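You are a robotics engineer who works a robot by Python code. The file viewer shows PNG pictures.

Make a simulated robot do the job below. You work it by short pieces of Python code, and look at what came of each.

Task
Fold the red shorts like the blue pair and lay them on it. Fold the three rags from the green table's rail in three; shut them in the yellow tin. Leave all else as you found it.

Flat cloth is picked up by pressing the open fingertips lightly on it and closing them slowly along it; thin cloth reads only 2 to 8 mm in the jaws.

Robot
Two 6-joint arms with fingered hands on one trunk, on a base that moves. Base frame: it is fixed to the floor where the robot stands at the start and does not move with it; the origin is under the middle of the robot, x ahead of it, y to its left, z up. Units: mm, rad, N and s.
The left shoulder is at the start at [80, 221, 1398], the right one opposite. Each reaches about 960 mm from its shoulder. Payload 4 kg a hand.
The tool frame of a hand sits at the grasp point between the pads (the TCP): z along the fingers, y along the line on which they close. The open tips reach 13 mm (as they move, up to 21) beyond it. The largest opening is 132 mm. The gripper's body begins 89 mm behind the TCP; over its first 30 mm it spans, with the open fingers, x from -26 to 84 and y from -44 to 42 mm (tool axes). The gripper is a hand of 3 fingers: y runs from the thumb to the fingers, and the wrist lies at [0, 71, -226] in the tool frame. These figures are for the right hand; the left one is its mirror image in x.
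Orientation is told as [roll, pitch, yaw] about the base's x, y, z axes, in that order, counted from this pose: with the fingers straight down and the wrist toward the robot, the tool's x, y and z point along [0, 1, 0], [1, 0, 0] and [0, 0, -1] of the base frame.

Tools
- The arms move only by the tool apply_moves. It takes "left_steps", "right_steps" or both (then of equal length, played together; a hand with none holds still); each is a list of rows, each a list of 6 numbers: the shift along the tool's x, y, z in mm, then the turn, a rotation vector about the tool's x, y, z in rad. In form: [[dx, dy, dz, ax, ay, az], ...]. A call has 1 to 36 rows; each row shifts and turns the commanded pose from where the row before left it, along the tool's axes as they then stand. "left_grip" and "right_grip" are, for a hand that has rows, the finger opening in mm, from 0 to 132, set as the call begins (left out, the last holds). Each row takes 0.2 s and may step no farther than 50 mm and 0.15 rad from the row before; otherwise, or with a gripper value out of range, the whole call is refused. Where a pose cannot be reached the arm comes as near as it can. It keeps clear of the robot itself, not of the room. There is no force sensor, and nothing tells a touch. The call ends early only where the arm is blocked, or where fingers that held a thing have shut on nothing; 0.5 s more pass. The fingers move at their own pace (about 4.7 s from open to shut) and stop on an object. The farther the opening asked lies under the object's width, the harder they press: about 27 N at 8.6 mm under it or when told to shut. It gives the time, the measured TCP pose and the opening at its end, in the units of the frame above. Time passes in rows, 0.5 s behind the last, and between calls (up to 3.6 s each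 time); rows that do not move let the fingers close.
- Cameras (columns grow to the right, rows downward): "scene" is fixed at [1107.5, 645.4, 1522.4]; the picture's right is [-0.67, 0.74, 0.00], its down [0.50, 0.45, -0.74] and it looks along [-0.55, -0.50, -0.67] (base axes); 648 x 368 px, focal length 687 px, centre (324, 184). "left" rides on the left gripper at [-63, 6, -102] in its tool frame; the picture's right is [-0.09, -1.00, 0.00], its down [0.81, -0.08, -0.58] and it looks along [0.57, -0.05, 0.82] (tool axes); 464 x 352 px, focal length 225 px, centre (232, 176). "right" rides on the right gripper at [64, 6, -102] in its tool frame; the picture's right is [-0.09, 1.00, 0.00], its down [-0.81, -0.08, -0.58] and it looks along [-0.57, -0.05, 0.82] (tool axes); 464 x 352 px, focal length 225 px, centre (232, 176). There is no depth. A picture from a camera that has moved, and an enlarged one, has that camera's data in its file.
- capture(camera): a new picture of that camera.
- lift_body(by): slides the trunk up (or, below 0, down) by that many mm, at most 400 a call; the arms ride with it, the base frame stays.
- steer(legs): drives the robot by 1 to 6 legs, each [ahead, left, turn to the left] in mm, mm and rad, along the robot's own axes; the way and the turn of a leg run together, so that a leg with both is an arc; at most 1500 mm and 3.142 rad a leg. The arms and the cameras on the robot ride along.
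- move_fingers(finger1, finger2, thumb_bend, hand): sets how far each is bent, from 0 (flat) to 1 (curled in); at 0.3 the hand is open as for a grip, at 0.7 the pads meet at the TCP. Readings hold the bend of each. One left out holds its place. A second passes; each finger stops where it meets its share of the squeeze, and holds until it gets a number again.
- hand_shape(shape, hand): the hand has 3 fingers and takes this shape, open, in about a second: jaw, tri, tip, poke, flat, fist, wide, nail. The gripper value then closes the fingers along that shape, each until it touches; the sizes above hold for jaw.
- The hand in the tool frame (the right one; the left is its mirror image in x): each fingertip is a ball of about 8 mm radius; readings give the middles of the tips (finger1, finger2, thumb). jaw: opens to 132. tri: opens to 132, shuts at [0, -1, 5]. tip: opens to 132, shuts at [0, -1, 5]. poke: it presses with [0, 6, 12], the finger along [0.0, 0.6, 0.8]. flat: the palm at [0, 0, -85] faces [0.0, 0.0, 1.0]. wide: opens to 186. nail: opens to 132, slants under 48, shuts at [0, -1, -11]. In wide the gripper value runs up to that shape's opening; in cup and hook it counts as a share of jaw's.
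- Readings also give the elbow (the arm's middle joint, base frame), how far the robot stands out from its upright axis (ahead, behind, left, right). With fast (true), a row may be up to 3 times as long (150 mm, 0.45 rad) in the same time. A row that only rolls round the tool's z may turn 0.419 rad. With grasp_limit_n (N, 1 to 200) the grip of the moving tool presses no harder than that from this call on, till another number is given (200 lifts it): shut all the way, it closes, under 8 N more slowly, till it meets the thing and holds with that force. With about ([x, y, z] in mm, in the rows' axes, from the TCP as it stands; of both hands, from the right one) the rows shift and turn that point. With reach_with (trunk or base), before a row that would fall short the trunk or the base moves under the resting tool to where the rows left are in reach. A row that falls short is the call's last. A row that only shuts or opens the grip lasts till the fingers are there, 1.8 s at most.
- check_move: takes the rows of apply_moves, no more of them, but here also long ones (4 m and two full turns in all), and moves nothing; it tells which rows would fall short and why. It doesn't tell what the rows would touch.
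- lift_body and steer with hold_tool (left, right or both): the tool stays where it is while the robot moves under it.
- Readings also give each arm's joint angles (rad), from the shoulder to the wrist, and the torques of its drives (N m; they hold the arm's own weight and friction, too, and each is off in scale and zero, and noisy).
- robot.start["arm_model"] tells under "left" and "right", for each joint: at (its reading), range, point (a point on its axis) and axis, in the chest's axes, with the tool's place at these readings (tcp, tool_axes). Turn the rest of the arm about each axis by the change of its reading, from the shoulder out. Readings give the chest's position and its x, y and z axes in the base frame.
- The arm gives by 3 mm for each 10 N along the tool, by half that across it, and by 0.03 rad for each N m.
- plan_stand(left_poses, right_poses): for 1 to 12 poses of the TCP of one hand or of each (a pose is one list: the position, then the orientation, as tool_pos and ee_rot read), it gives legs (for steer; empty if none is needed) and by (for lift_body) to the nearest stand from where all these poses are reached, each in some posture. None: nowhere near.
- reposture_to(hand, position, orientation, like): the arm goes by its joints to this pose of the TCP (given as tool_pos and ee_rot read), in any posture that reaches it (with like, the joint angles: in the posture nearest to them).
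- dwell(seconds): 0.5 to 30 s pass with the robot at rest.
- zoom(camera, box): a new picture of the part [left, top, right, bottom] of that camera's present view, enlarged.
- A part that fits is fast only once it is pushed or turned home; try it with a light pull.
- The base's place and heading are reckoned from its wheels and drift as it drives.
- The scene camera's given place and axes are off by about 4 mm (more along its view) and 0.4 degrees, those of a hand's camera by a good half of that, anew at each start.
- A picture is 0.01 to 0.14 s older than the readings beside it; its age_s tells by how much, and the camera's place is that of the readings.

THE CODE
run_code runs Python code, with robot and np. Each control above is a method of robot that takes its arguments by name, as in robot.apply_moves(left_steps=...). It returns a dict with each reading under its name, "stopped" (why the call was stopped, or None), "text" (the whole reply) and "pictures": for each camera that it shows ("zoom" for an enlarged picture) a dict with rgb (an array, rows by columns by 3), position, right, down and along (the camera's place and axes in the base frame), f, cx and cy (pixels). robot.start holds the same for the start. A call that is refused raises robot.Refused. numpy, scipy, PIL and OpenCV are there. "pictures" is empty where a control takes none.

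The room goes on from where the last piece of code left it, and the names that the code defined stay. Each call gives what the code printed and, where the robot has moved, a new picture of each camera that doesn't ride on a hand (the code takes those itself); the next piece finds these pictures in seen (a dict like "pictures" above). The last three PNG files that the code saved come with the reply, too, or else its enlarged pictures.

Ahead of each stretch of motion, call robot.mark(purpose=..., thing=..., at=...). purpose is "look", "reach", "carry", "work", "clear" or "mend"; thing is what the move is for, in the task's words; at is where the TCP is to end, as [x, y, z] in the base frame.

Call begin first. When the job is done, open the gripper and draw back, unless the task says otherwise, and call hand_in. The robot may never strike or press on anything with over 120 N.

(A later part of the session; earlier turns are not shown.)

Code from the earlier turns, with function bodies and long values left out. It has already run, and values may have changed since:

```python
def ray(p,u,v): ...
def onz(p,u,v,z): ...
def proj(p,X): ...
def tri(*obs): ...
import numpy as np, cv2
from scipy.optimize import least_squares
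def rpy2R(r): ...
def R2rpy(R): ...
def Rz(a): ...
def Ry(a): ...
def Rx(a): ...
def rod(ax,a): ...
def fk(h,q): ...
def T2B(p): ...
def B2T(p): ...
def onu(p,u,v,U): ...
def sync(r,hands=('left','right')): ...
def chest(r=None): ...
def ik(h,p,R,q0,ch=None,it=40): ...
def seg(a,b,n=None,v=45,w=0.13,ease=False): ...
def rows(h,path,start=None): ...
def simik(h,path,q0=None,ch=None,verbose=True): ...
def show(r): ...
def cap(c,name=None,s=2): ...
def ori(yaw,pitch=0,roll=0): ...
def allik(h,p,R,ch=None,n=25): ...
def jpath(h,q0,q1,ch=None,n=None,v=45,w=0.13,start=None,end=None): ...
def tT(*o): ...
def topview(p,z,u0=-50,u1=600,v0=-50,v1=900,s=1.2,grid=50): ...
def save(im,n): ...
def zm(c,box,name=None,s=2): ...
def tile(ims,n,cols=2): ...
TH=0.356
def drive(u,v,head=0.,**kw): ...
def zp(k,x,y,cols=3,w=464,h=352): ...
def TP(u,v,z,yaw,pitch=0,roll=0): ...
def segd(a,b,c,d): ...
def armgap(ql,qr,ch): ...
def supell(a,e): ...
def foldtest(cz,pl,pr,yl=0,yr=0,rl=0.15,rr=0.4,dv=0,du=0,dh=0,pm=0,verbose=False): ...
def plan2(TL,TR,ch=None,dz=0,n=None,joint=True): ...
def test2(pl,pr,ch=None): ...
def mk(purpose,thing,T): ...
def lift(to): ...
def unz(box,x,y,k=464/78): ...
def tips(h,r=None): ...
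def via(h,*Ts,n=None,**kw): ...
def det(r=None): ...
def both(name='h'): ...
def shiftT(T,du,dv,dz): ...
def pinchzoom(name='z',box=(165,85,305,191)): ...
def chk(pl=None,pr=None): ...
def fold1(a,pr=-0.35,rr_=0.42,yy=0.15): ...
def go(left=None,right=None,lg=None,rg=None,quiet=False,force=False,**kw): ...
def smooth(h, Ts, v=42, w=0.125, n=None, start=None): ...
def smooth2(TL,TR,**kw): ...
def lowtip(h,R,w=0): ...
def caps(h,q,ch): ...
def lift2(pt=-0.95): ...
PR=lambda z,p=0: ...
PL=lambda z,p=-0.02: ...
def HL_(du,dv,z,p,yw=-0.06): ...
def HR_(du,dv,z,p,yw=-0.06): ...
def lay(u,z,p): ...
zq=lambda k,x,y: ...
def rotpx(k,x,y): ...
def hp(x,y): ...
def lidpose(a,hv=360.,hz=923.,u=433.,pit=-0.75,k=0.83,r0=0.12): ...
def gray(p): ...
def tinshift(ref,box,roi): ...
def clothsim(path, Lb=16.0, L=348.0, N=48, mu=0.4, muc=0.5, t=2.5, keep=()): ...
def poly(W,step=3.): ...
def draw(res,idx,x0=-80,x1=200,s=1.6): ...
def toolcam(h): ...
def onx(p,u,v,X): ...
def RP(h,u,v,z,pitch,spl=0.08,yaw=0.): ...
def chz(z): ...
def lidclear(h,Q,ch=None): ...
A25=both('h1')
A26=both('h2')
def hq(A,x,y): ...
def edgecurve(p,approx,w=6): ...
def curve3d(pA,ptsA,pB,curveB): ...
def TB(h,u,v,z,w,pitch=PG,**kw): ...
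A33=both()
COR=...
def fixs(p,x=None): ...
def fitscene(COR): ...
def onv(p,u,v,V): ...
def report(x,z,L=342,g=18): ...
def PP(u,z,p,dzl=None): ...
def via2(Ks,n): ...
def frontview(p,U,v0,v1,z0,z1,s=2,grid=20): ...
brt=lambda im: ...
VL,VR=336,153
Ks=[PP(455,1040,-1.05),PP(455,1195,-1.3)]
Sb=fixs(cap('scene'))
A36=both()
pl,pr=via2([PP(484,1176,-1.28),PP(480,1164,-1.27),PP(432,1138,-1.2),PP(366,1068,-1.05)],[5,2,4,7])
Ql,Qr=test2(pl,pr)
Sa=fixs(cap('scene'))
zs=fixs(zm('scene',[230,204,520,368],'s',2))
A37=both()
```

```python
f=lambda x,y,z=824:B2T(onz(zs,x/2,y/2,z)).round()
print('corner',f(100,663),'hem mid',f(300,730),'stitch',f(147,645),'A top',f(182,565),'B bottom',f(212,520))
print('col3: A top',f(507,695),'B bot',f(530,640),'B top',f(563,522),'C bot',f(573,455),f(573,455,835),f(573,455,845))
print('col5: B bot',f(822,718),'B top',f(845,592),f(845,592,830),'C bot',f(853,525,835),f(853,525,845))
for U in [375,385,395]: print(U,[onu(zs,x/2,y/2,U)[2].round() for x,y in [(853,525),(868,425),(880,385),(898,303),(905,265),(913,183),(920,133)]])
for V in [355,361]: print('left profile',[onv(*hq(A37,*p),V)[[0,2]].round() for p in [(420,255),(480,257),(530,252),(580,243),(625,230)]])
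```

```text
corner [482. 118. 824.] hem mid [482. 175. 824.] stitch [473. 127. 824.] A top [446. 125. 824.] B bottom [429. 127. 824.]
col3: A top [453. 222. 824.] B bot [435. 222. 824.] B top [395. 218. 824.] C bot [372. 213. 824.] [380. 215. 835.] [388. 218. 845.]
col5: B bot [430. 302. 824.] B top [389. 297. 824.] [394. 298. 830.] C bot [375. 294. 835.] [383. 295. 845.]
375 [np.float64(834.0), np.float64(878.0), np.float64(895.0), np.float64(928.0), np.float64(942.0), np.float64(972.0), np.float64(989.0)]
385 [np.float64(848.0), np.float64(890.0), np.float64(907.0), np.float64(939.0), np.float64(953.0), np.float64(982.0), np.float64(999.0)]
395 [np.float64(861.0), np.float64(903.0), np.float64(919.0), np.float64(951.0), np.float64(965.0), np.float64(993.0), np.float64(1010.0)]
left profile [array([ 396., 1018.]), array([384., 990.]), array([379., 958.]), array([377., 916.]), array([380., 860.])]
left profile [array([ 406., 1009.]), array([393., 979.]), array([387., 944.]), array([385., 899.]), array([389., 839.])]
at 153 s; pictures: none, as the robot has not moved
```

```python
pl,pr=via2([PP(355,1057,-1.06),PP(482,938,-0.9)],[2,13])
Ql,Qr=test2(pl,pr);print(lidclear('right',Qr))
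r=go(pl,pr);Sa=fixs(cap('scene'));zs=fixs(zm('scene',[230,204,520,368],'s',2));A38=both()
```

```text
left n 15 maxerr 0.1 minmarg [1.35 1.44 0.77 2.74 0.14 2.6 ] maxstep 0.09 end [-0.39  0.72  0.    0.96 -0.02 -1.47  0.34]
right n 15 maxerr 0.2 minmarg [1.83 1.42 0.54 2.78 0.05 2.92] maxstep 0.08 end [ 0.03  0.57  0.    1.26  0.07 -1.62 -0.08]
gap [29. 29. 29. 29. 29. 29. 29. 29. 29. 29. 29. 29. 29. 29. 29.]
[67, 66, 64, 59, 53, 48, 43, 39, 37, 35, 33, 31, 30, 28, 27]
t 156.5 stopped None chest [-8.0, 226.5, 1384.9]
left T [482.2 335.  935.1] err [ 0.2 -1.   1.1] rot err [-0.006 -0.003 -0.004] w 0.0 q [-0.4   0.71  0.    1.   -0.02 -1.49  0.34]
right T [484.  153.6 942. ] err [2.  0.6 0. ] rot err [ 0.001 -0.002  0.003] w 0.0 q [ 0.03  0.56  0.    1.28  0.07 -1.63 -0.09]
at 156 s; pictures: scene, s.png, h.png
```

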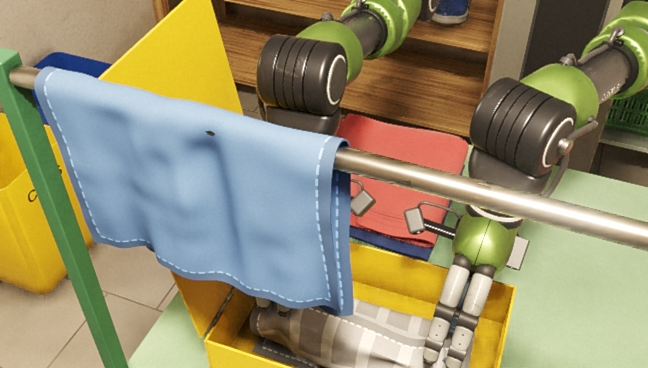

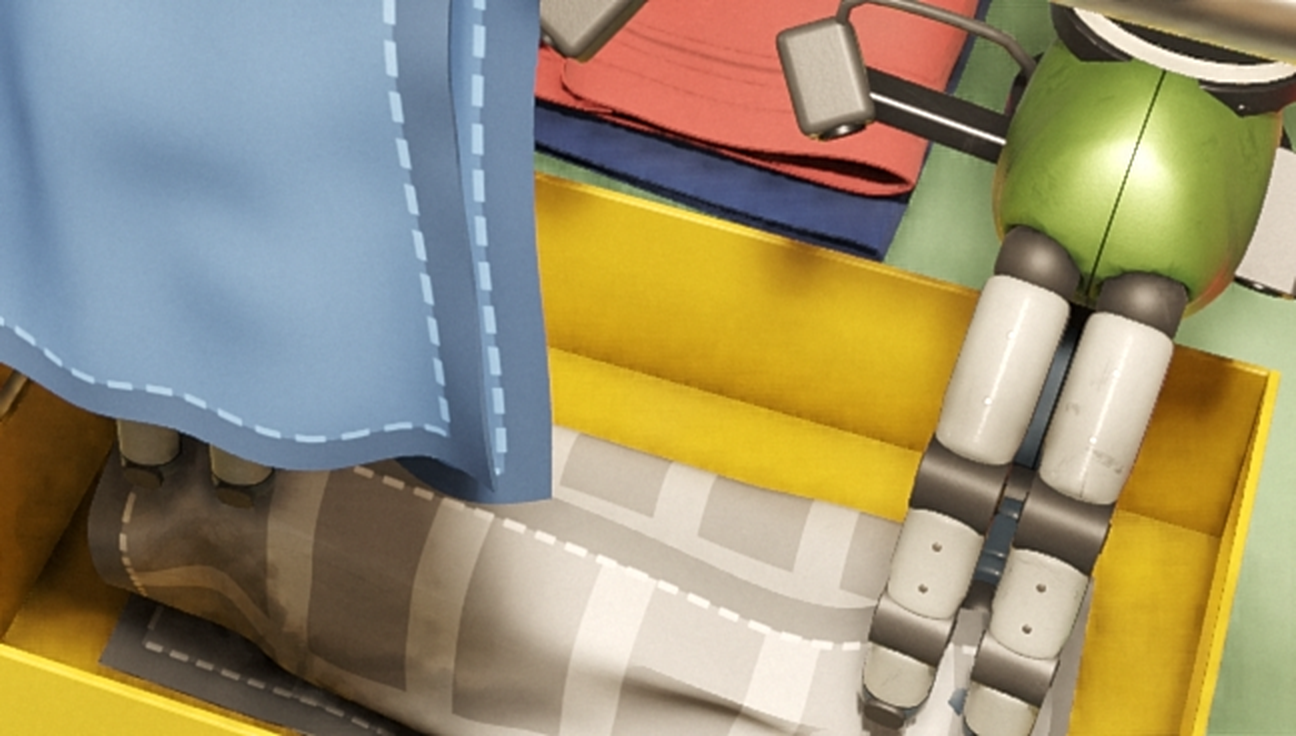

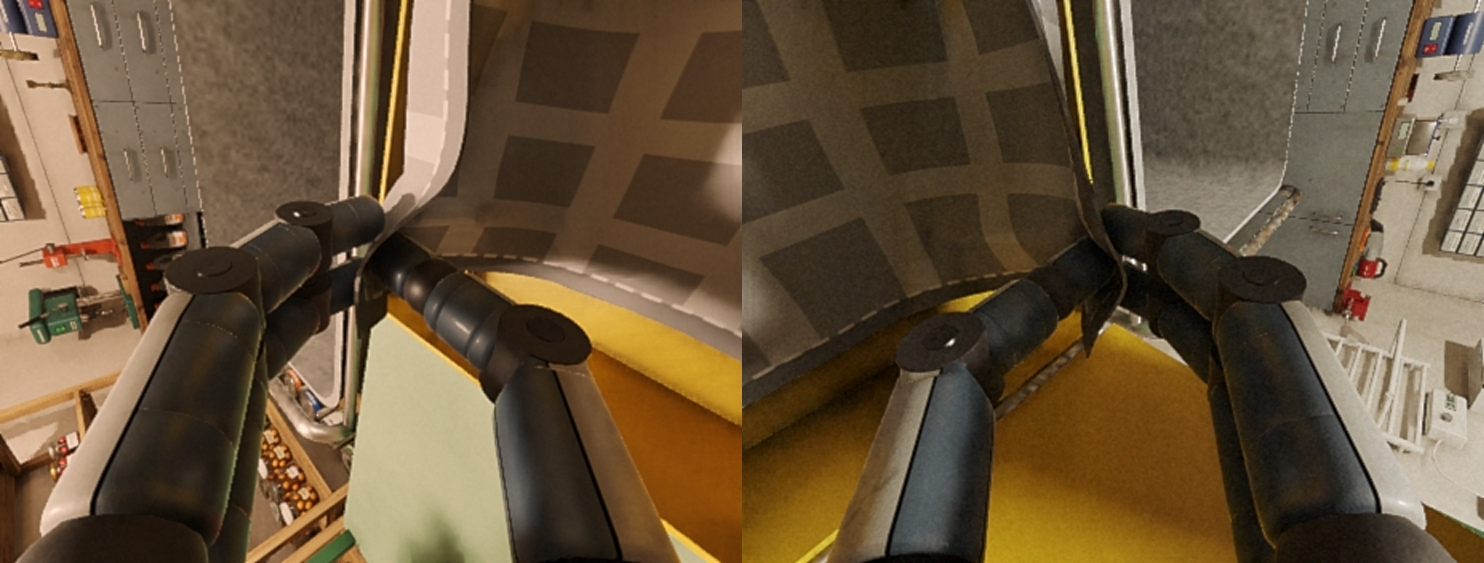

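```python
E=(RP('left',404,VL,884,-0.45),RP('right',397,VR,886,-0.45))
M=(RP('left',443,VL,893,-0.68),RP('right',439,VR,897,-0.68))
pl,pr=via2([M,E],[6,5])
Ql,Qr=test2(pl,pr);print(lidclear('right',Qr))
r=go(pl,pr);Sa=fixs(cap('scene'));zs=fixs(zm('scene',[230,204,520,368],'s',2));A39=both()
```

```text
left n 11 maxerr 0.2 minmarg [1.47 1.37 0.75 2.71 0.22 2.64] maxstep 0.04 end [-0.38  0.8   0.    0.79  0.16 -1.79  0.36]
right n 11 maxerr 0.2 minmarg [1.84 1.57 1.12 2.8  0.01 2.92] maxstep 0.05 end [ 0.03  0.6   0.    1.15  0.06 -2.   -0.06]
gap [29. 29. 28. 28. 28. 28. 28. 28. 28. 29. 29.]
[26, 26, 25, 24, 24, 23, 23, 24, 24, 24, 24]
t 159.2 stopped None chest [-8.2, 226.4, 1384.9]
left T [404.3 334.9 885.4] err [ 0.3 -1.1  1.4] rot err [-0.001  0.003  0.   ] w 0.0 q [-0.39  0.79  0.    0.81  0.16 -1.81  0.37]
right T [398.7 153.9 886.4] err [1.7 0.9 0.4] rot err [0.002 0.001 0.003] w 0.0 q [ 0.03  0.59  0.    1.17  0.06 -2.01 -0.06]
at 159 s; pictures: scene, s.png, h.png
```

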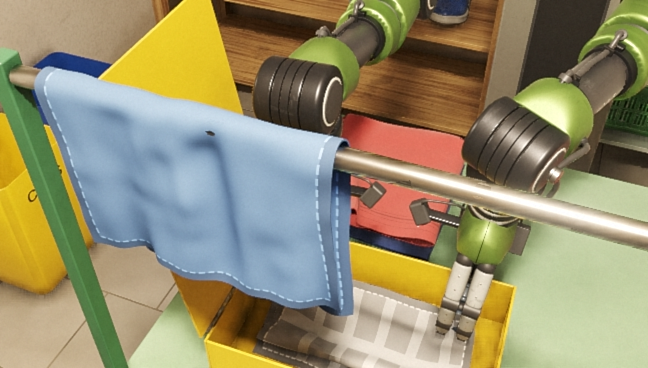

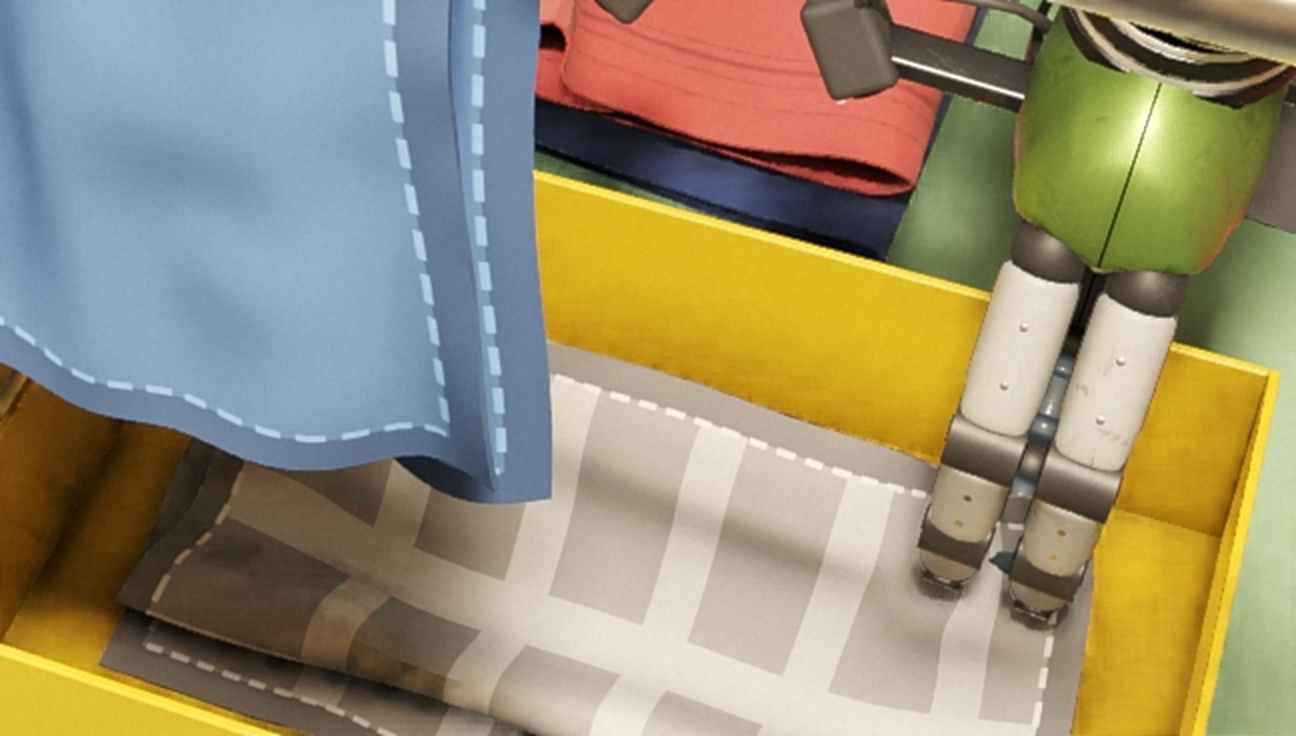

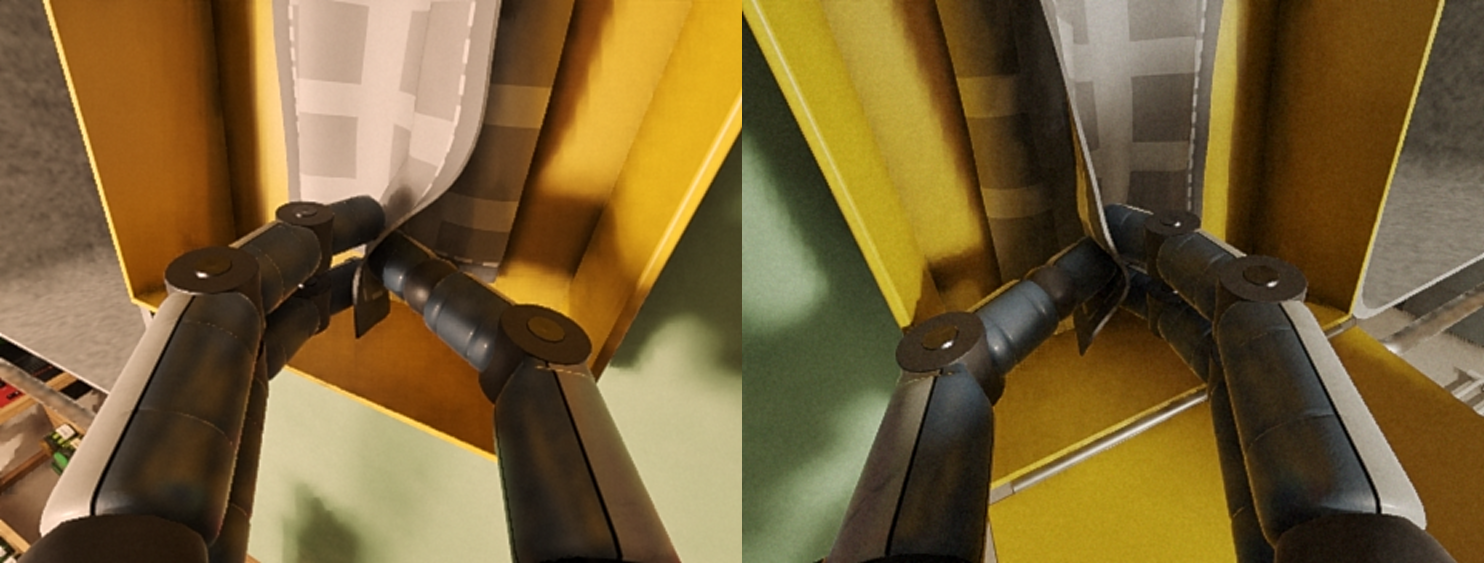

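```python
def release(E,up=75):
    uL,_,zL=B2T(E[0][0]);uR,_,zR=B2T(E[1][0])
    K1=(RP('left',uL,VL,zL+6,-0.5),RP('right',uR+1,VR,zR+6,-0.5))
    K2=(RP('left',uL-14,VL,zL+30,-0.62),RP('right',uR-12,VR,zR+30,-0.62))
    K3=(RP('left',uL-18,VL,zL+up,-0.8),RP('right',uR-12,VR,zR+up,-0.8))
    mk('clear','rag',K3[1])
    pl,pr=via2([K1,K1,K2,K3],[4,2,3,2]);test2(pl,pr)
    return go(pl,pr,lg=30,rg=30)
r=release(E);Sa=fixs(cap('scene'));zs=fixs(zm('scene',[230,204,520,368],'s',2));A40=both()
tile([topview(A40['left'],832,u0=320,u1=540,v0=220,v1=410,s=3,grid=20),topview(A40['right'],832,u0=320,u1=540,v0=70,v1=260,s=3,grid=20)],'top')
```

```text
left n 11 maxerr 0.1 minmarg [1.42 1.38 0.78 2.71 0.17 2.6 ] maxstep 0.14 end [-0.45  0.52  0.    1.43  0.01 -1.82  0.4 ]
right n 11 maxerr 0.0 minmarg [1.84 1.53 0.91 2.8  0.01 2.94] maxstep 0.11 end [ 0.03  0.38  0.    1.66  0.07 -1.93 -0.06]
gap [29. 29. 28. 28. 28. 28. 28. 28. 28. 28. 28.]
t 162.1 stopped None chest [-8.4, 226.4, 1384.9]
left T [386.4 335.2 960. ] err [ 0.4 -0.8  1. ] rot err [-0.003 -0.    -0.003] w 31.6 q [-0.45  0.51  0.    1.44  0.01 -1.83  0.41]
right T [386.8 153.6 961.1] err [1.8 0.6 0.1] rot err [0.001 0.001 0.003] w 29.6 q [ 0.04  0.37  0.    1.67  0.07 -1.94 -0.07]
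at 162 s; pictures: scene, s.png, h.png, top.png
```

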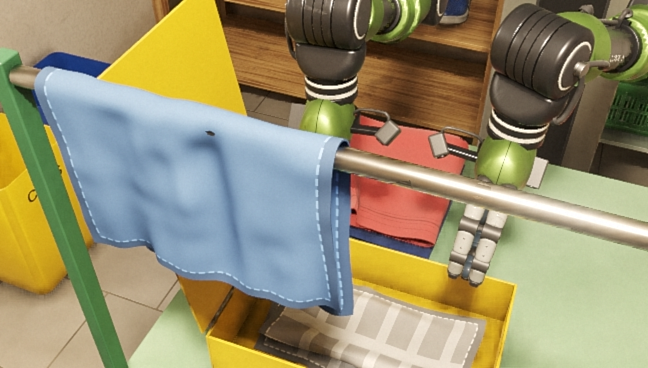

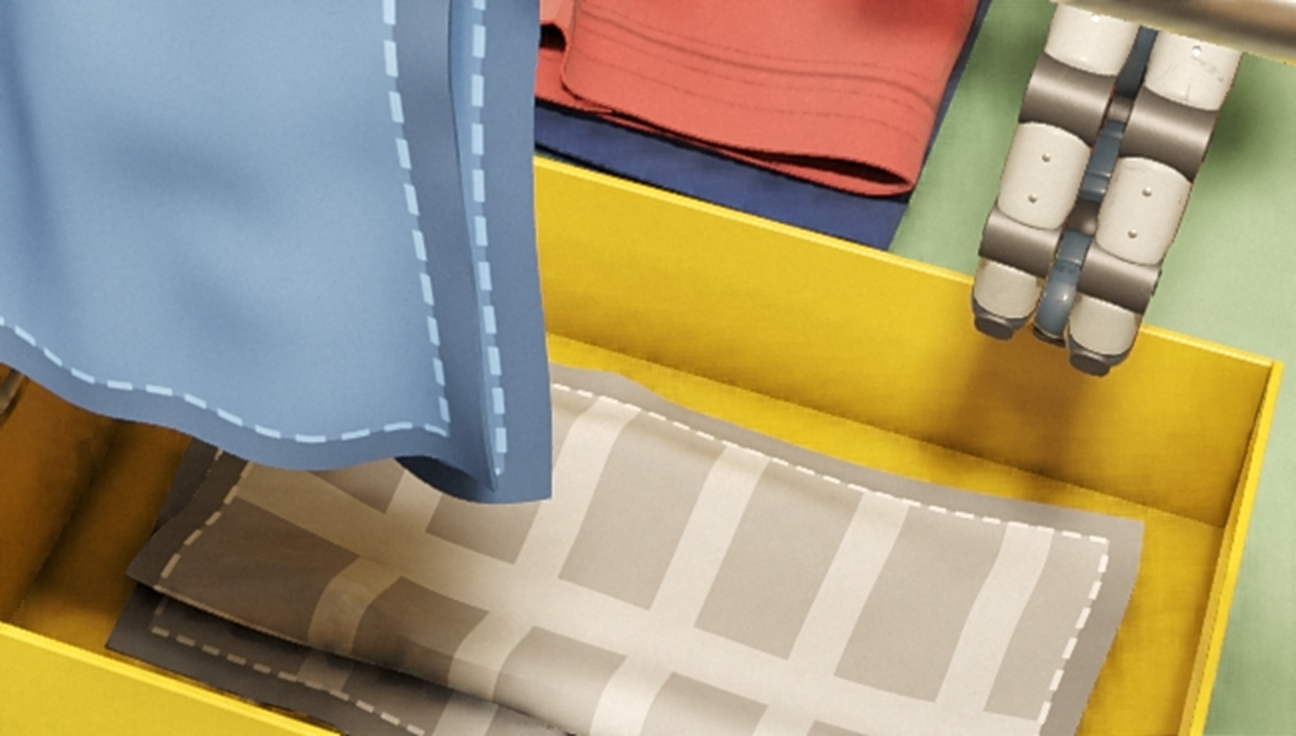

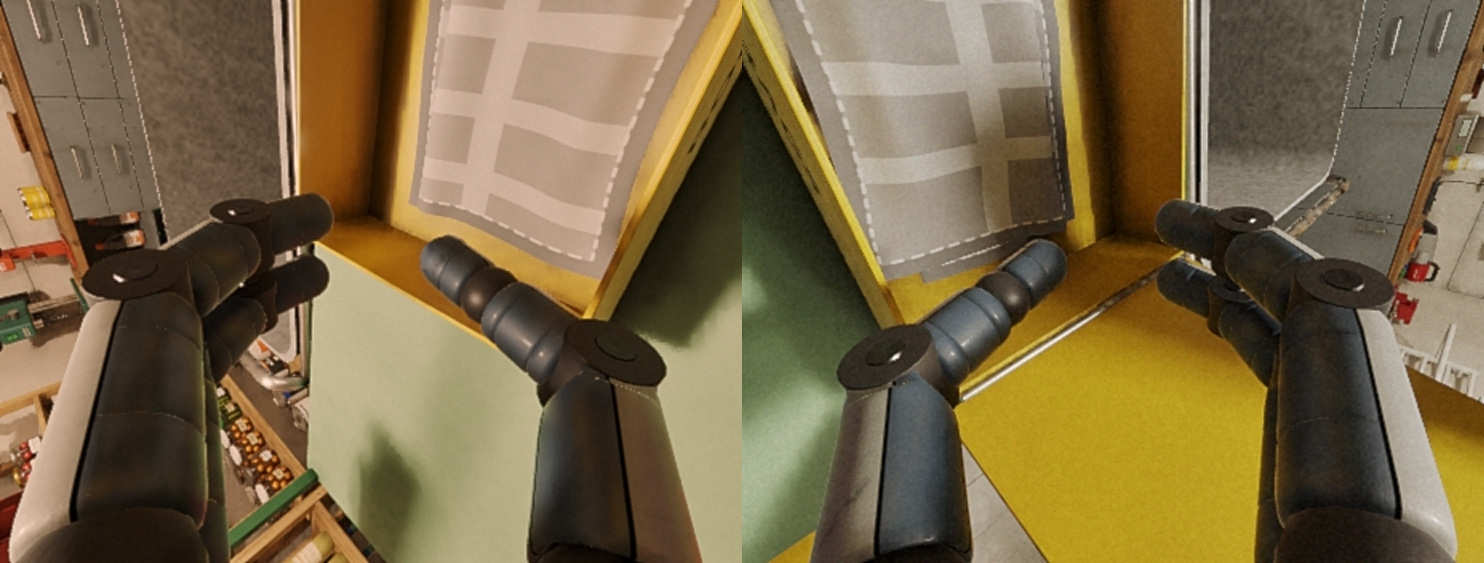

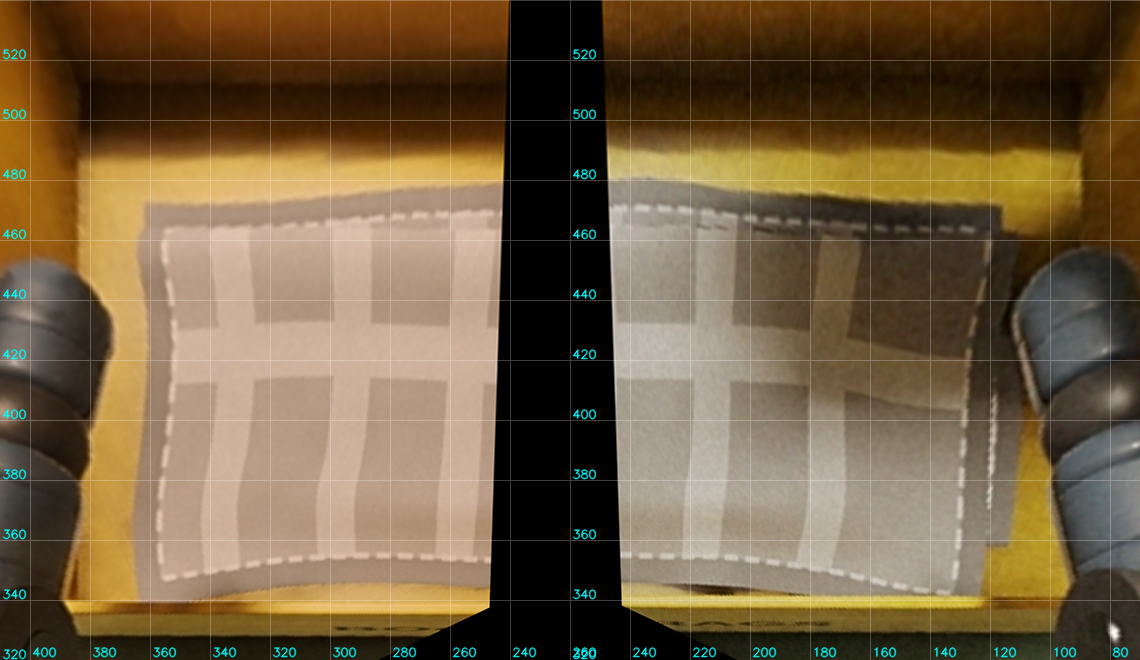

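```python
g=lambda A,x,y,z=893:B2T(onz(*hq(A,x,y),z)).round(1)
print('far rim',g(A40,296,0),g(A40,297,180),g(A40,1186,0),g(A40,1184,200))
print('near rim',g(A40,741,48),g(A40,610,305),g(A40,745,8),g(A40,893,322))
print('left rim',g(A40,335,256),g(A40,490,340),'hinge',g(A40,970,397),g(A40,1150,278))
print('before: far',g(A39,47,0),g(A39,130,300),g(A39,1443,0),g(A39,1353,315),'near',g(A39,741,98),g(A39,600,370),g(A39,748,8),g(A39,905,325))
for z in [838,846]: print(z,'top hem',[g(A40,*p,z) for p in [(600,277),(720,5),(885,280),(772,5)]])
print('far loop by scene',[B2T(onz(zs,x/2,y/2,z)).round() for x,y,z in [(128,575,835),(128,575,845),(500,700,835),(107,645,824)]])
print('loop corner',tT((zs,128/2,575/2),hq(A40,1068,232)))
print('top corner',tT((zs,1144/2,521/2),hq(A40,600,277)))
```

```text
far rim [524.4 250.7 893. ] [525.3 350.8 893. ] [525.  239.1 893. ] [524.7 124.3 893. ]
near rim [326.  267.1 893. ] [325.8 347.1 893. ] [331.  231.1 893. ] [329.4 131.7 893. ]
left rim [481.2 391.7 893. ] [363.5 388.3 893. ] hinge [344.6  76.4 893. ] [483.7  78.8 893. ]
before: far [527.3 270.3 893. ] [530.5 391.9 893. ] [529.4 219.6 893. ] [532.7  84.  893. ] near [335.3 278.7 893. ] [333.7 341.9 893. ] [336.  223.2 893. ] [336.6 157.5 893. ]
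838 top hem [array([339.7, 360. , 838. ]), array([342.3, 249.1, 838. ]), array([340.1, 126.8, 838. ]), array([345.3, 240.6, 838. ])]
846 top hem [array([338.6, 356.8, 846. ]), array([341.2, 250.3, 846. ]), array([339.1, 130.1, 846. ]), array([344.1, 239.3, 846. ])]
far loop by scene [array([461., 117., 835.]), array([467., 120., 845.]), array([462., 223., 835.]), array([476., 117., 824.])]
loop corner (array([460. , 113.3, 835.3]), [3.5, 3.5])
top corner (array([340.4, 366.4, 826.9]), [2.1, 2.1])
at 162 s; pictures: none, as the robot has not moved
```

```python
# silhouette points of the bare rail (both sides) in earlier pictures
obs=[hq(A25,1143,215),hq(A25,1157,215),hq(A25,1155,428),hq(A25,1167,428),hq(A26,1249,192),hq(A26,1265,192),hq(A25,328,195),hq(A25,342,195),hq(A26,221,170),hq(A26,238,170),
     hq(A36,205,20),hq(A36,236,20),hq(A36,226,190),hq(A36,246,190),hq(A33,364,380),hq(A33,380,380),hq(A33,1099,362),hq(A33,1115,362)]
def res(x):
    a=T2B([x[0],300,x[1]]);d=Rz(TH)@[x[2]/1000,1,0];d/=np.linalg.norm(d);out=[]
    for p,u,v in obs:
        o,e=ray(p,u,v);n=np.cross(e,d);n/=np.linalg.norm(n);out.append(abs((a-o)@n)-x[3])
    return out
s=least_squares(res,[572,1236,0,8]);print(s.x.round(1),np.round(s.fun,1))
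RU,RZ=s.x[0],s.x[1]
```

```text
[ 573.5 1237.2   25.3    6.6] [ 0.9 -2.1  0.6  0.9 -1.   1.2 -1.5  0.2  0.3  0.8  0.9 -0.5  0.1 -2.2 -0.7  2.  -0.8  0.9]
at 162 s; pictures: none, as the robot has not moved
```

```python
def FT(u,v,z,w=44,pitch=-1.5):
    R=RP('right',0,0,0,pitch,spl=0,yaw=-0.025)[1];return (T2B([u,v,z])-R@np.array([0,8+w/2,5.]),R)
TRh=FT(532,160,1254);TLw=RP('left',400,375,1150,-1.85)
pl,pr=smooth2([TLw],[RP('right',420,156,1100,-1.2),TRh])
Ql,Qr=test2(pl,pr);print(lidclear('right',Qr))
mk('reach','blue rag',TRh)
r=go(pl,pr,lg=44,rg=44);det();A41=both();Sa=fixs(cap('scene'));zs=fixs(zm('scene',[150,40,366,162],'s',1.6))
print(proj(zs,T2B(tips('right')[:2]).T if False else np.array([T2B(t) for t in tips('right')[:2]]))*1.6)
```

```text
left n 9 maxerr 0.0 minmarg [1.38 1.36 0.71 2.41 0.23 2.59] maxstep 0.12 end [-0.48  0.21  0.    1.85 -0.45 -1.    0.41]
right n 9 maxerr 0.0 minmarg [1.84 1.52 0.68 2.79 0.1  2.94] maxstep 0.07 end [-0.03  0.63  0.    1.69 -0.04 -1.52  0.03]
gap [ 34.  42.  52.  64.  79.  95. 113. 124. 127.]
[43, 47, 51, 55, 59, 65, 71, 78, 85]
t 164.4 stopped None chest [-9.1, 226.5, 1384.9]
left T [ 400.7  375.6 1150.8] err [0.7 0.6 0.8] rot err [-0.003 -0.001 -0.003] w 44.9 q [-0.48  0.21  0.    1.86 -0.45 -1.    0.41]
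right T [ 526.9  160.7 1224.2] err [ 2.   0.5 -0.2] rot err [0.    0.006 0.003] w 42.9 q [-0.02  0.64  0.    1.7  -0.03 -1.53  0.03]
left tips [[395.2, 363.3, 1180.2], [397.5, 386.8, 1180.8], [413.3, 375.7, 1123.0]] [0.57, 0.57, 0.56] tq [0.48, 11.01, 0.75, 5.5, -0.36, 1.01, 0.09]
right tips [[535.6, 173.4, 1253.9], [533.8, 149.3, 1253.8], [529.2, 160.8, 1193.1]] [0.56, 0.57, 0.57] tq [-2.84, 21.03, -1.29, 4.98, 0.05, 0.85, -0.2]
[[481.844 190.068]
 [338.139 151.284]]
at 164 s; pictures: scene, h.png, s.png
```

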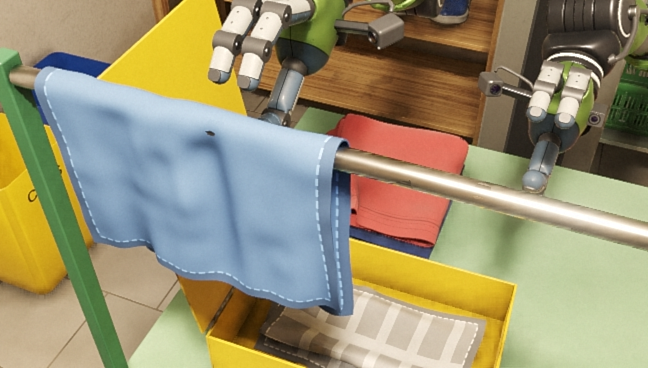

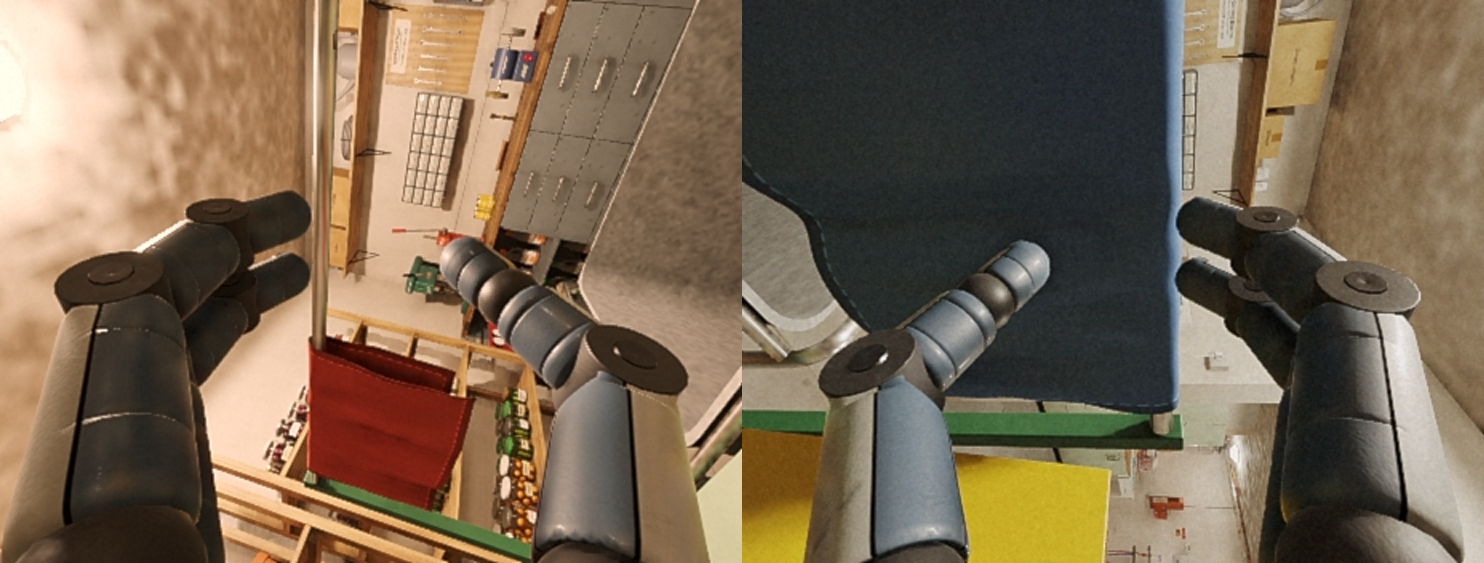

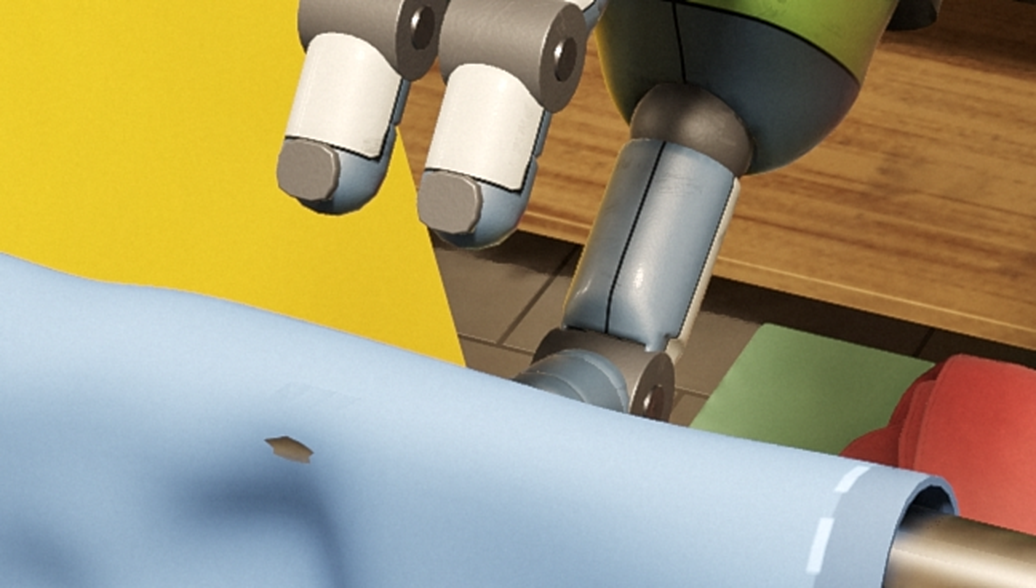

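```python
print([onu(*hq(A41,x,y),570).round(1) for x,y in [(1181,30),(1178,130),(1177,250),(1177,380)]])
obs+= [hq(A41,1152,424),hq(A41,1171,424),hq(A41,314,30),hq(A41,333,30),hq(A41,311,300),hq(A41,326,300)]
s=least_squares(res,[572,1236,0,8]);print(s.x.round(1),np.round(s.fun,1))
COR2=COR+[((535.6,173.4,1253.9),(150+484/4.8,40+206/4.8)),((533.8,149.3,1253.8),(150+341/4.8,40+170/4.8))]*2
fitscene(COR2)
Sx=fixs(seen['scene'])
for px in [(380,152),(380,180),(560,198),(560,228)]: print(px,onu(Sx,*px,573).round(1))
zb=zm('scene',[340,130,448,191],'s',1)
```

```text
[array([ 570. ,  221.2, 1248.8]), array([ 570. ,  190.5, 1248.2]), array([ 570. ,  138. , 1248.3]), array([ 570. ,   44.5, 1249.1])]
[ 573.2 1237.6   23.6    6.6] [ 1.4 -2.7  0.9  0.5 -0.4  0.7 -2.2  0.8 -0.5  1.6  0.5 -0.1 -0.4 -1.8 -1.   2.2 -0.4  0.4 -1.5  1.   1.2 -1.7  2.6 -0.9]
[  3.1 -18.2   0.8   4.3  -6.1 -19.9] [ 2.6  2.4  2.3  1.  -0.7 -1.5  0.3  2.7  0.1  2.3 -1.7 -2.1 -1.1 -1.5 -0.4 -0.1 -0.3  0.9 -0.1 -0.8 -0.3 -1.3 -0.1 -0.8 -0.3 -1.3]
(380, 152) [ 573.   278.8 1250.9]
(380, 180) [ 573.   280.1 1228. ]
(560, 198) [ 573.   388.1 1248.2]
(560, 228) [ 573.   393.3 1225. ]
at 164 s; pictures: s.png
```

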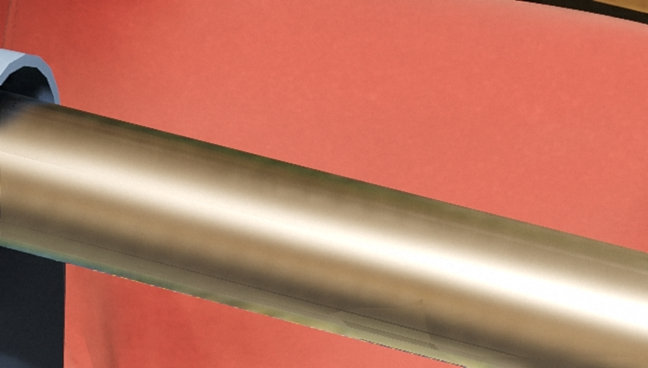

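```python
def onrail(v,phi,R=17.):
    phi=np.radians(phi);return FT(573.2+0.0236*(v-300)-R*np.cos(phi)-2.3,v,1237.7+R*np.sin(phi),w=43)
mk('work','blue rag',onrail(258,20))
r=go(None,via('right',onrail(158,60,27),onrail(158,60),n=[2,3]));det();zs=fixs(zm('scene',[150,40,366,162],'s',1.6))
```

```text
t 166.0 stopped None chest [-9.1, 226.6, 1384.9]
left T [ 400.8  375.7 1150.7] err [0.8 0.7 0.7] rot err [-0.003 -0.001 -0.002] w 44.9 q [-0.48  0.21  0.    1.86 -0.45 -1.    0.41]
right T [ 553.8  159.2 1223.2] err [ 1.9  1.1 -0.2] rot err [0.    0.006 0.003] w 43.3 q [-0.02  0.69  0.    1.58 -0.02 -1.48  0.03]
left tips [[395.3, 363.4, 1180.1], [397.5, 386.9, 1180.7], [413.3, 375.8, 1122.9]] [0.57, 0.57, 0.56] tq [0.54, 11.36, 0.32, 5.4, -0.23, 0.93, 0.08]
right tips [[562.5, 171.9, 1252.9], [560.8, 147.8, 1252.8], [556.2, 159.4, 1192.1]] [0.56, 0.57, 0.57] tq [-2.5, 21.64, -1.73, 4.49, 0.06, 0.87, -0.25]
at 166 s; pictures: scene, s.png
```

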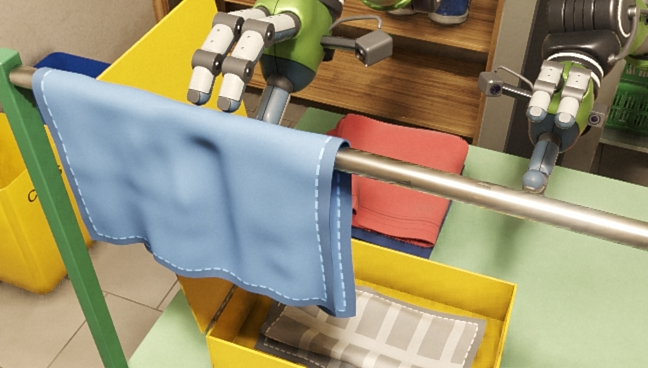

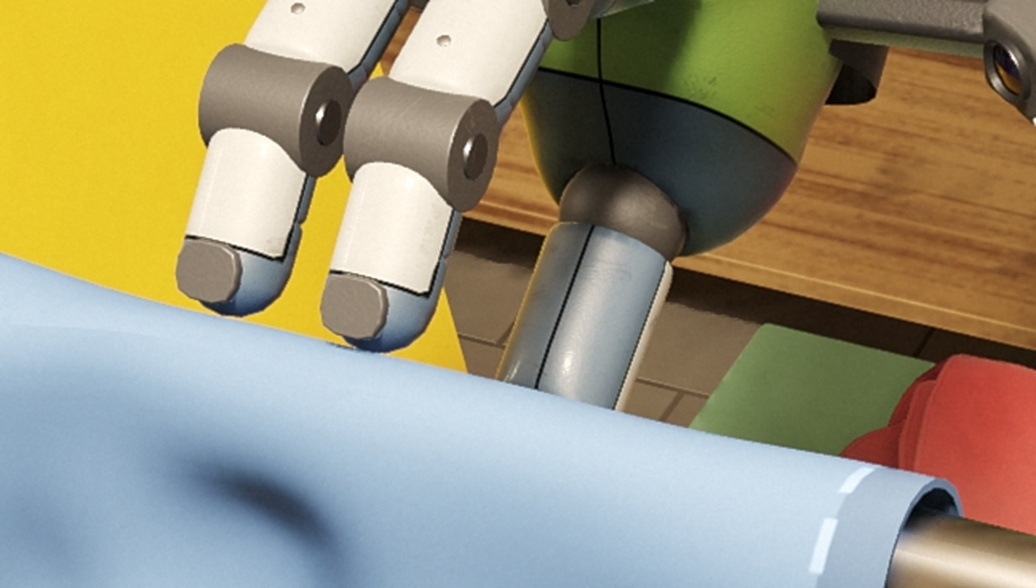

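```python
pr=[onrail(158,60,15.2)]+[onrail(158+100*s,60-38*s,15.2) for s in [0.04,0.12,0.24,0.37,0.5,0.63,0.76,0.88,0.96,1.0]]
Ql,Qr=test2(None,pr)
r=go(None,pr);det();A42=both()
```

```text
left n 11 maxerr 0.0 minmarg [1.39 1.37 0.71 2.41 1.01 2.59] maxstep 0.00 end [-0.48  0.21  0.    1.85 -0.45 -1.    0.41]
right n 11 maxerr 0.2 minmarg [1.67 1.47 1.   2.7  0.55 2.83] maxstep 0.02 end [-0.2   0.7   0.    1.53 -0.16 -1.44  0.18]
gap [131. 129. 123. 114. 104.  94.  84.  75.  67.  63.  60.]
t 169.0 stopped None chest [-9.3, 226.9, 1384.9]
left T [ 400.8  375.9 1150.8] err [0.8 0.9 0.8] rot err [-0.003 -0.001 -0.002] w 44.9 q [-0.48  0.21  0.    1.86 -0.45 -1.    0.41]
right T [ 550.7  260.  1214. ] err [ 1.9  1.8 -0.3] rot err [-0.     0.006  0.004] w 43.3 q [-0.2   0.7   0.    1.54 -0.16 -1.46  0.17]
left tips [[395.3, 363.6, 1180.2], [397.5, 387.1, 1180.8], [413.3, 376.0, 1123.0]] [0.57, 0.57, 0.56] tq [0.44, 11.7, 0.73, 5.32, -0.24, 0.94, 0.08]
right tips [[559.3, 272.6, 1243.7], [557.6, 248.6, 1243.6], [553.0, 260.1, 1182.9]] [0.56, 0.57, 0.57] tq [-3.09, 22.99, -1.52, 4.81, -0.04, 0.68, -0.17]
at 169 s; pictures: scene, h.png
```

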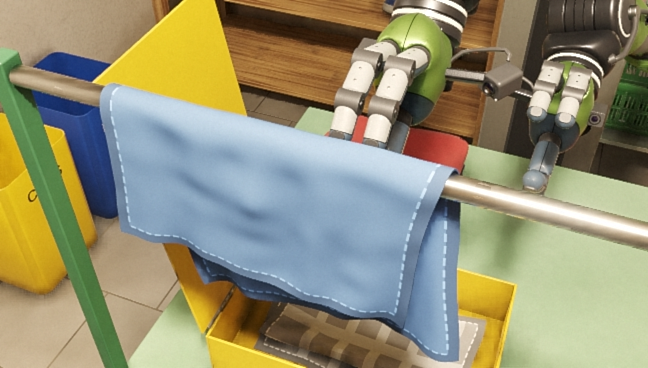

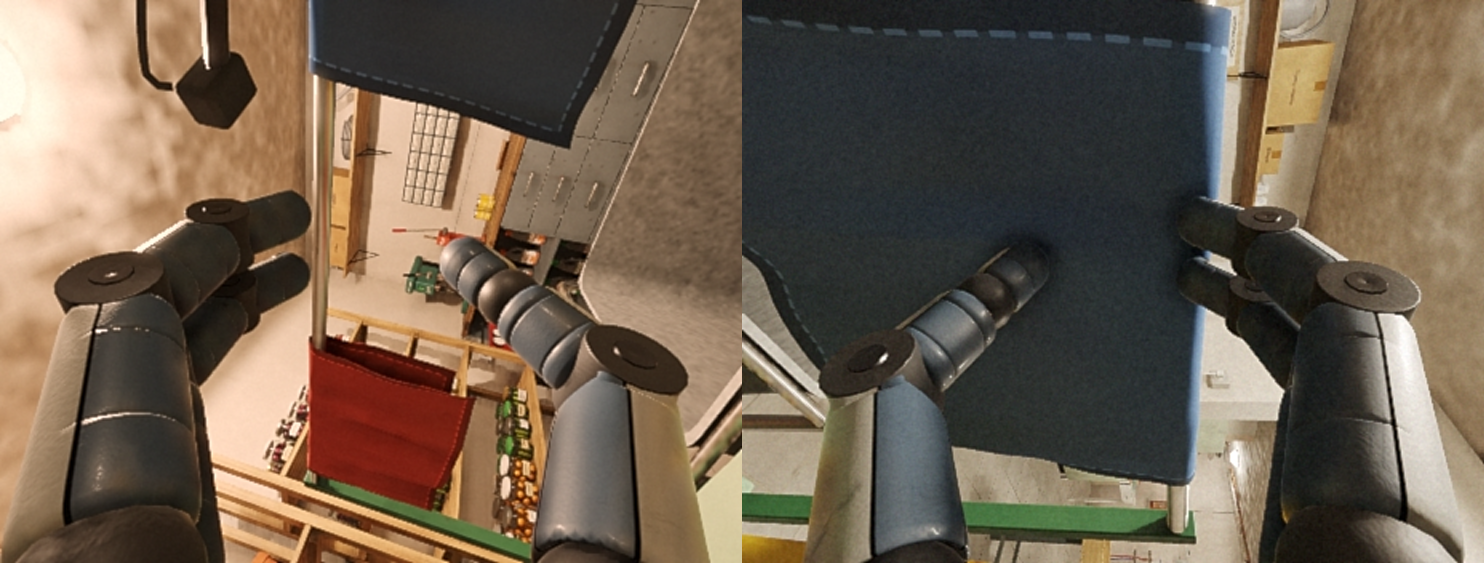

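```python
print('left corner',onu(*hq(A42,570,148),568).round(),'top left',onu(*hq(A42,315,73),566).round(),'top right',onu(*hq(A42,1188,484),563).round())
pr=[onrail(258+38*s,22,14.3) for s in [0.08,0.3,0.6,0.88,1.0]]+[onrail(296,22,24),onrail(294,22,45)]
pl=via('left',RP('left',400,405,1150,-1.85),n=[4])
test2(pl,pr)
r=go(pl,pr);A43=both()
print('now',[onu(fixs(seen['scene']),*p,573).round() for p in []])
```

```text
left corner [ 568.  352. 1064.] top left [ 566.  327. 1242.] top right [ 563.   77. 1245.]
left n 7 maxerr 0.1 minmarg [1.4  1.33 0.67 2.43 1.01 2.6 ] maxstep 0.02 end [-0.42  0.18  0.    1.89 -0.39 -0.99  0.35]
right n 7 maxerr 0.1 minmarg [1.59 1.44 0.95 2.65 0.5  2.77] maxstep 0.09 end [-0.28  0.67  0.    1.62 -0.21 -1.51  0.22]
gap [63. 62. 61. 59. 55. 56. 56.]
t 172.6 stopped None chest [-9.6, 227.1, 1384.9]
left T [ 400.4  406.  1151. ] err [0.4 1.  1. ] rot err [-0.003 -0.001 -0.002] w 44.9 q [-0.42  0.18  0.    1.91 -0.39 -0.99  0.35]
right T [ 523.6  295.7 1225.6] err [1.7 1.5 0.1] rot err [-0.     0.006  0.004] w 42.9 q [-0.27  0.67  0.    1.63 -0.21 -1.52  0.22]
now []
at 173 s; pictures: scene, h.png
```

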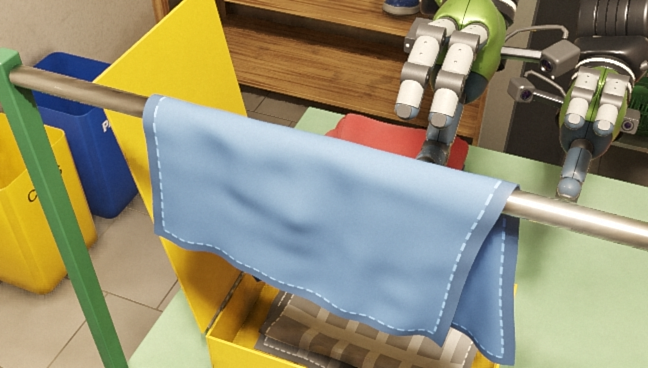

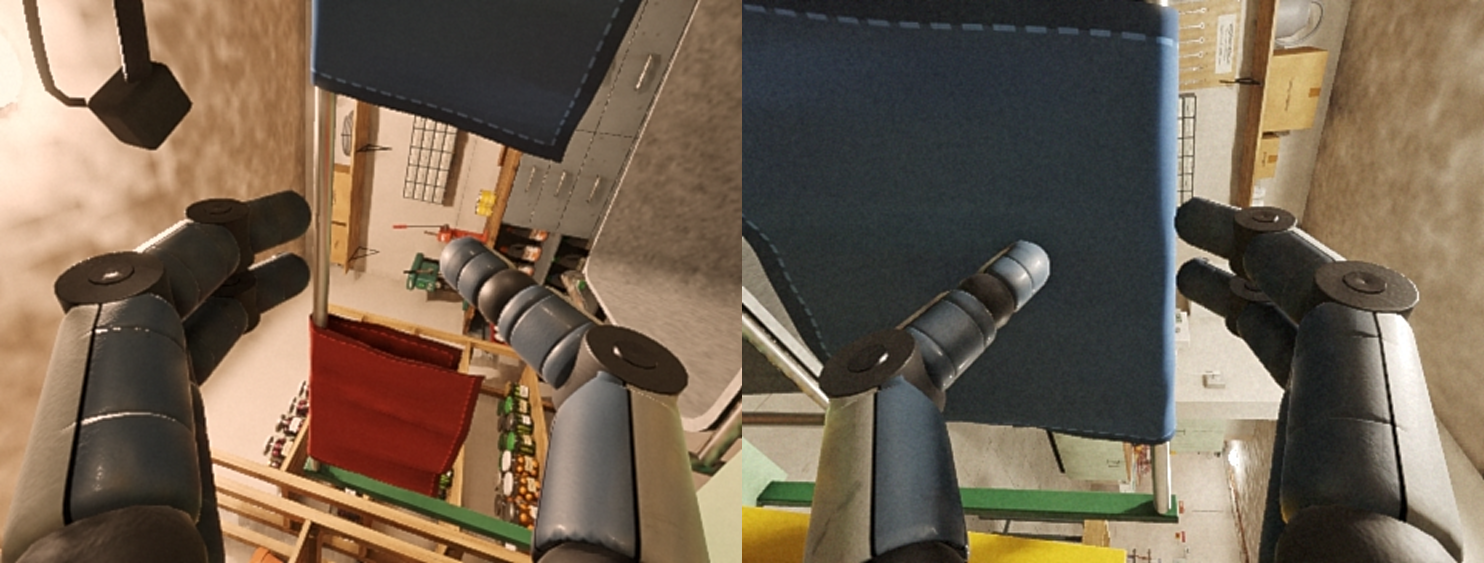

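```python
TL=RP('left',405,368,1150,-1.85);TR=RP('right',405,180,1135,-1.85)
pl,pr=smooth2([RP('left',403,400,1150,-1.85),TL],[RP('right',470,235,1190,-1.65),TR]);Ql,Qr=test2(pl,pr);print(lidclear('right',Qr))
mk('reach','blue rag',TR)
r=go(pl,pr);A44=both('h1');lift(1290);A45=both('h2')
```

```text
left n 5 maxerr 0.1 minmarg [1.38 1.35 0.69 2.4  1.01 2.58] maxstep 0.02 end [-0.49  0.23  0.    1.82 -0.46 -1.    0.43]
right n 5 maxerr 0.0 minmarg [1.65 1.25 0.6  2.71 0.57 2.85] maxstep 0.16 end [-0.02  0.09  0.    1.96  0.05 -0.91 -0.08]
gap [47. 51. 37. 26. 35.]
[180, 145, 118, 97, 77]
t 174.9 stopped None chest [-10.0, 226.2, 1384.9]
left T [ 404.8  367.3 1150.9] err [-0.2 -0.7  0.9] rot err [-0.002 -0.    -0.002] w 44.9 q [-0.49  0.23  0.    1.84 -0.47 -1.    0.43]
right T [ 406.8  180.6 1134.6] err [ 1.8  0.6 -0.4] rot err [-0.     0.004 -0.002] w 42.9 q [-0.02  0.09  0.    1.97  0.06 -0.91 -0.08]
at 177 s; pictures: scene, h1.png, h2.png
```

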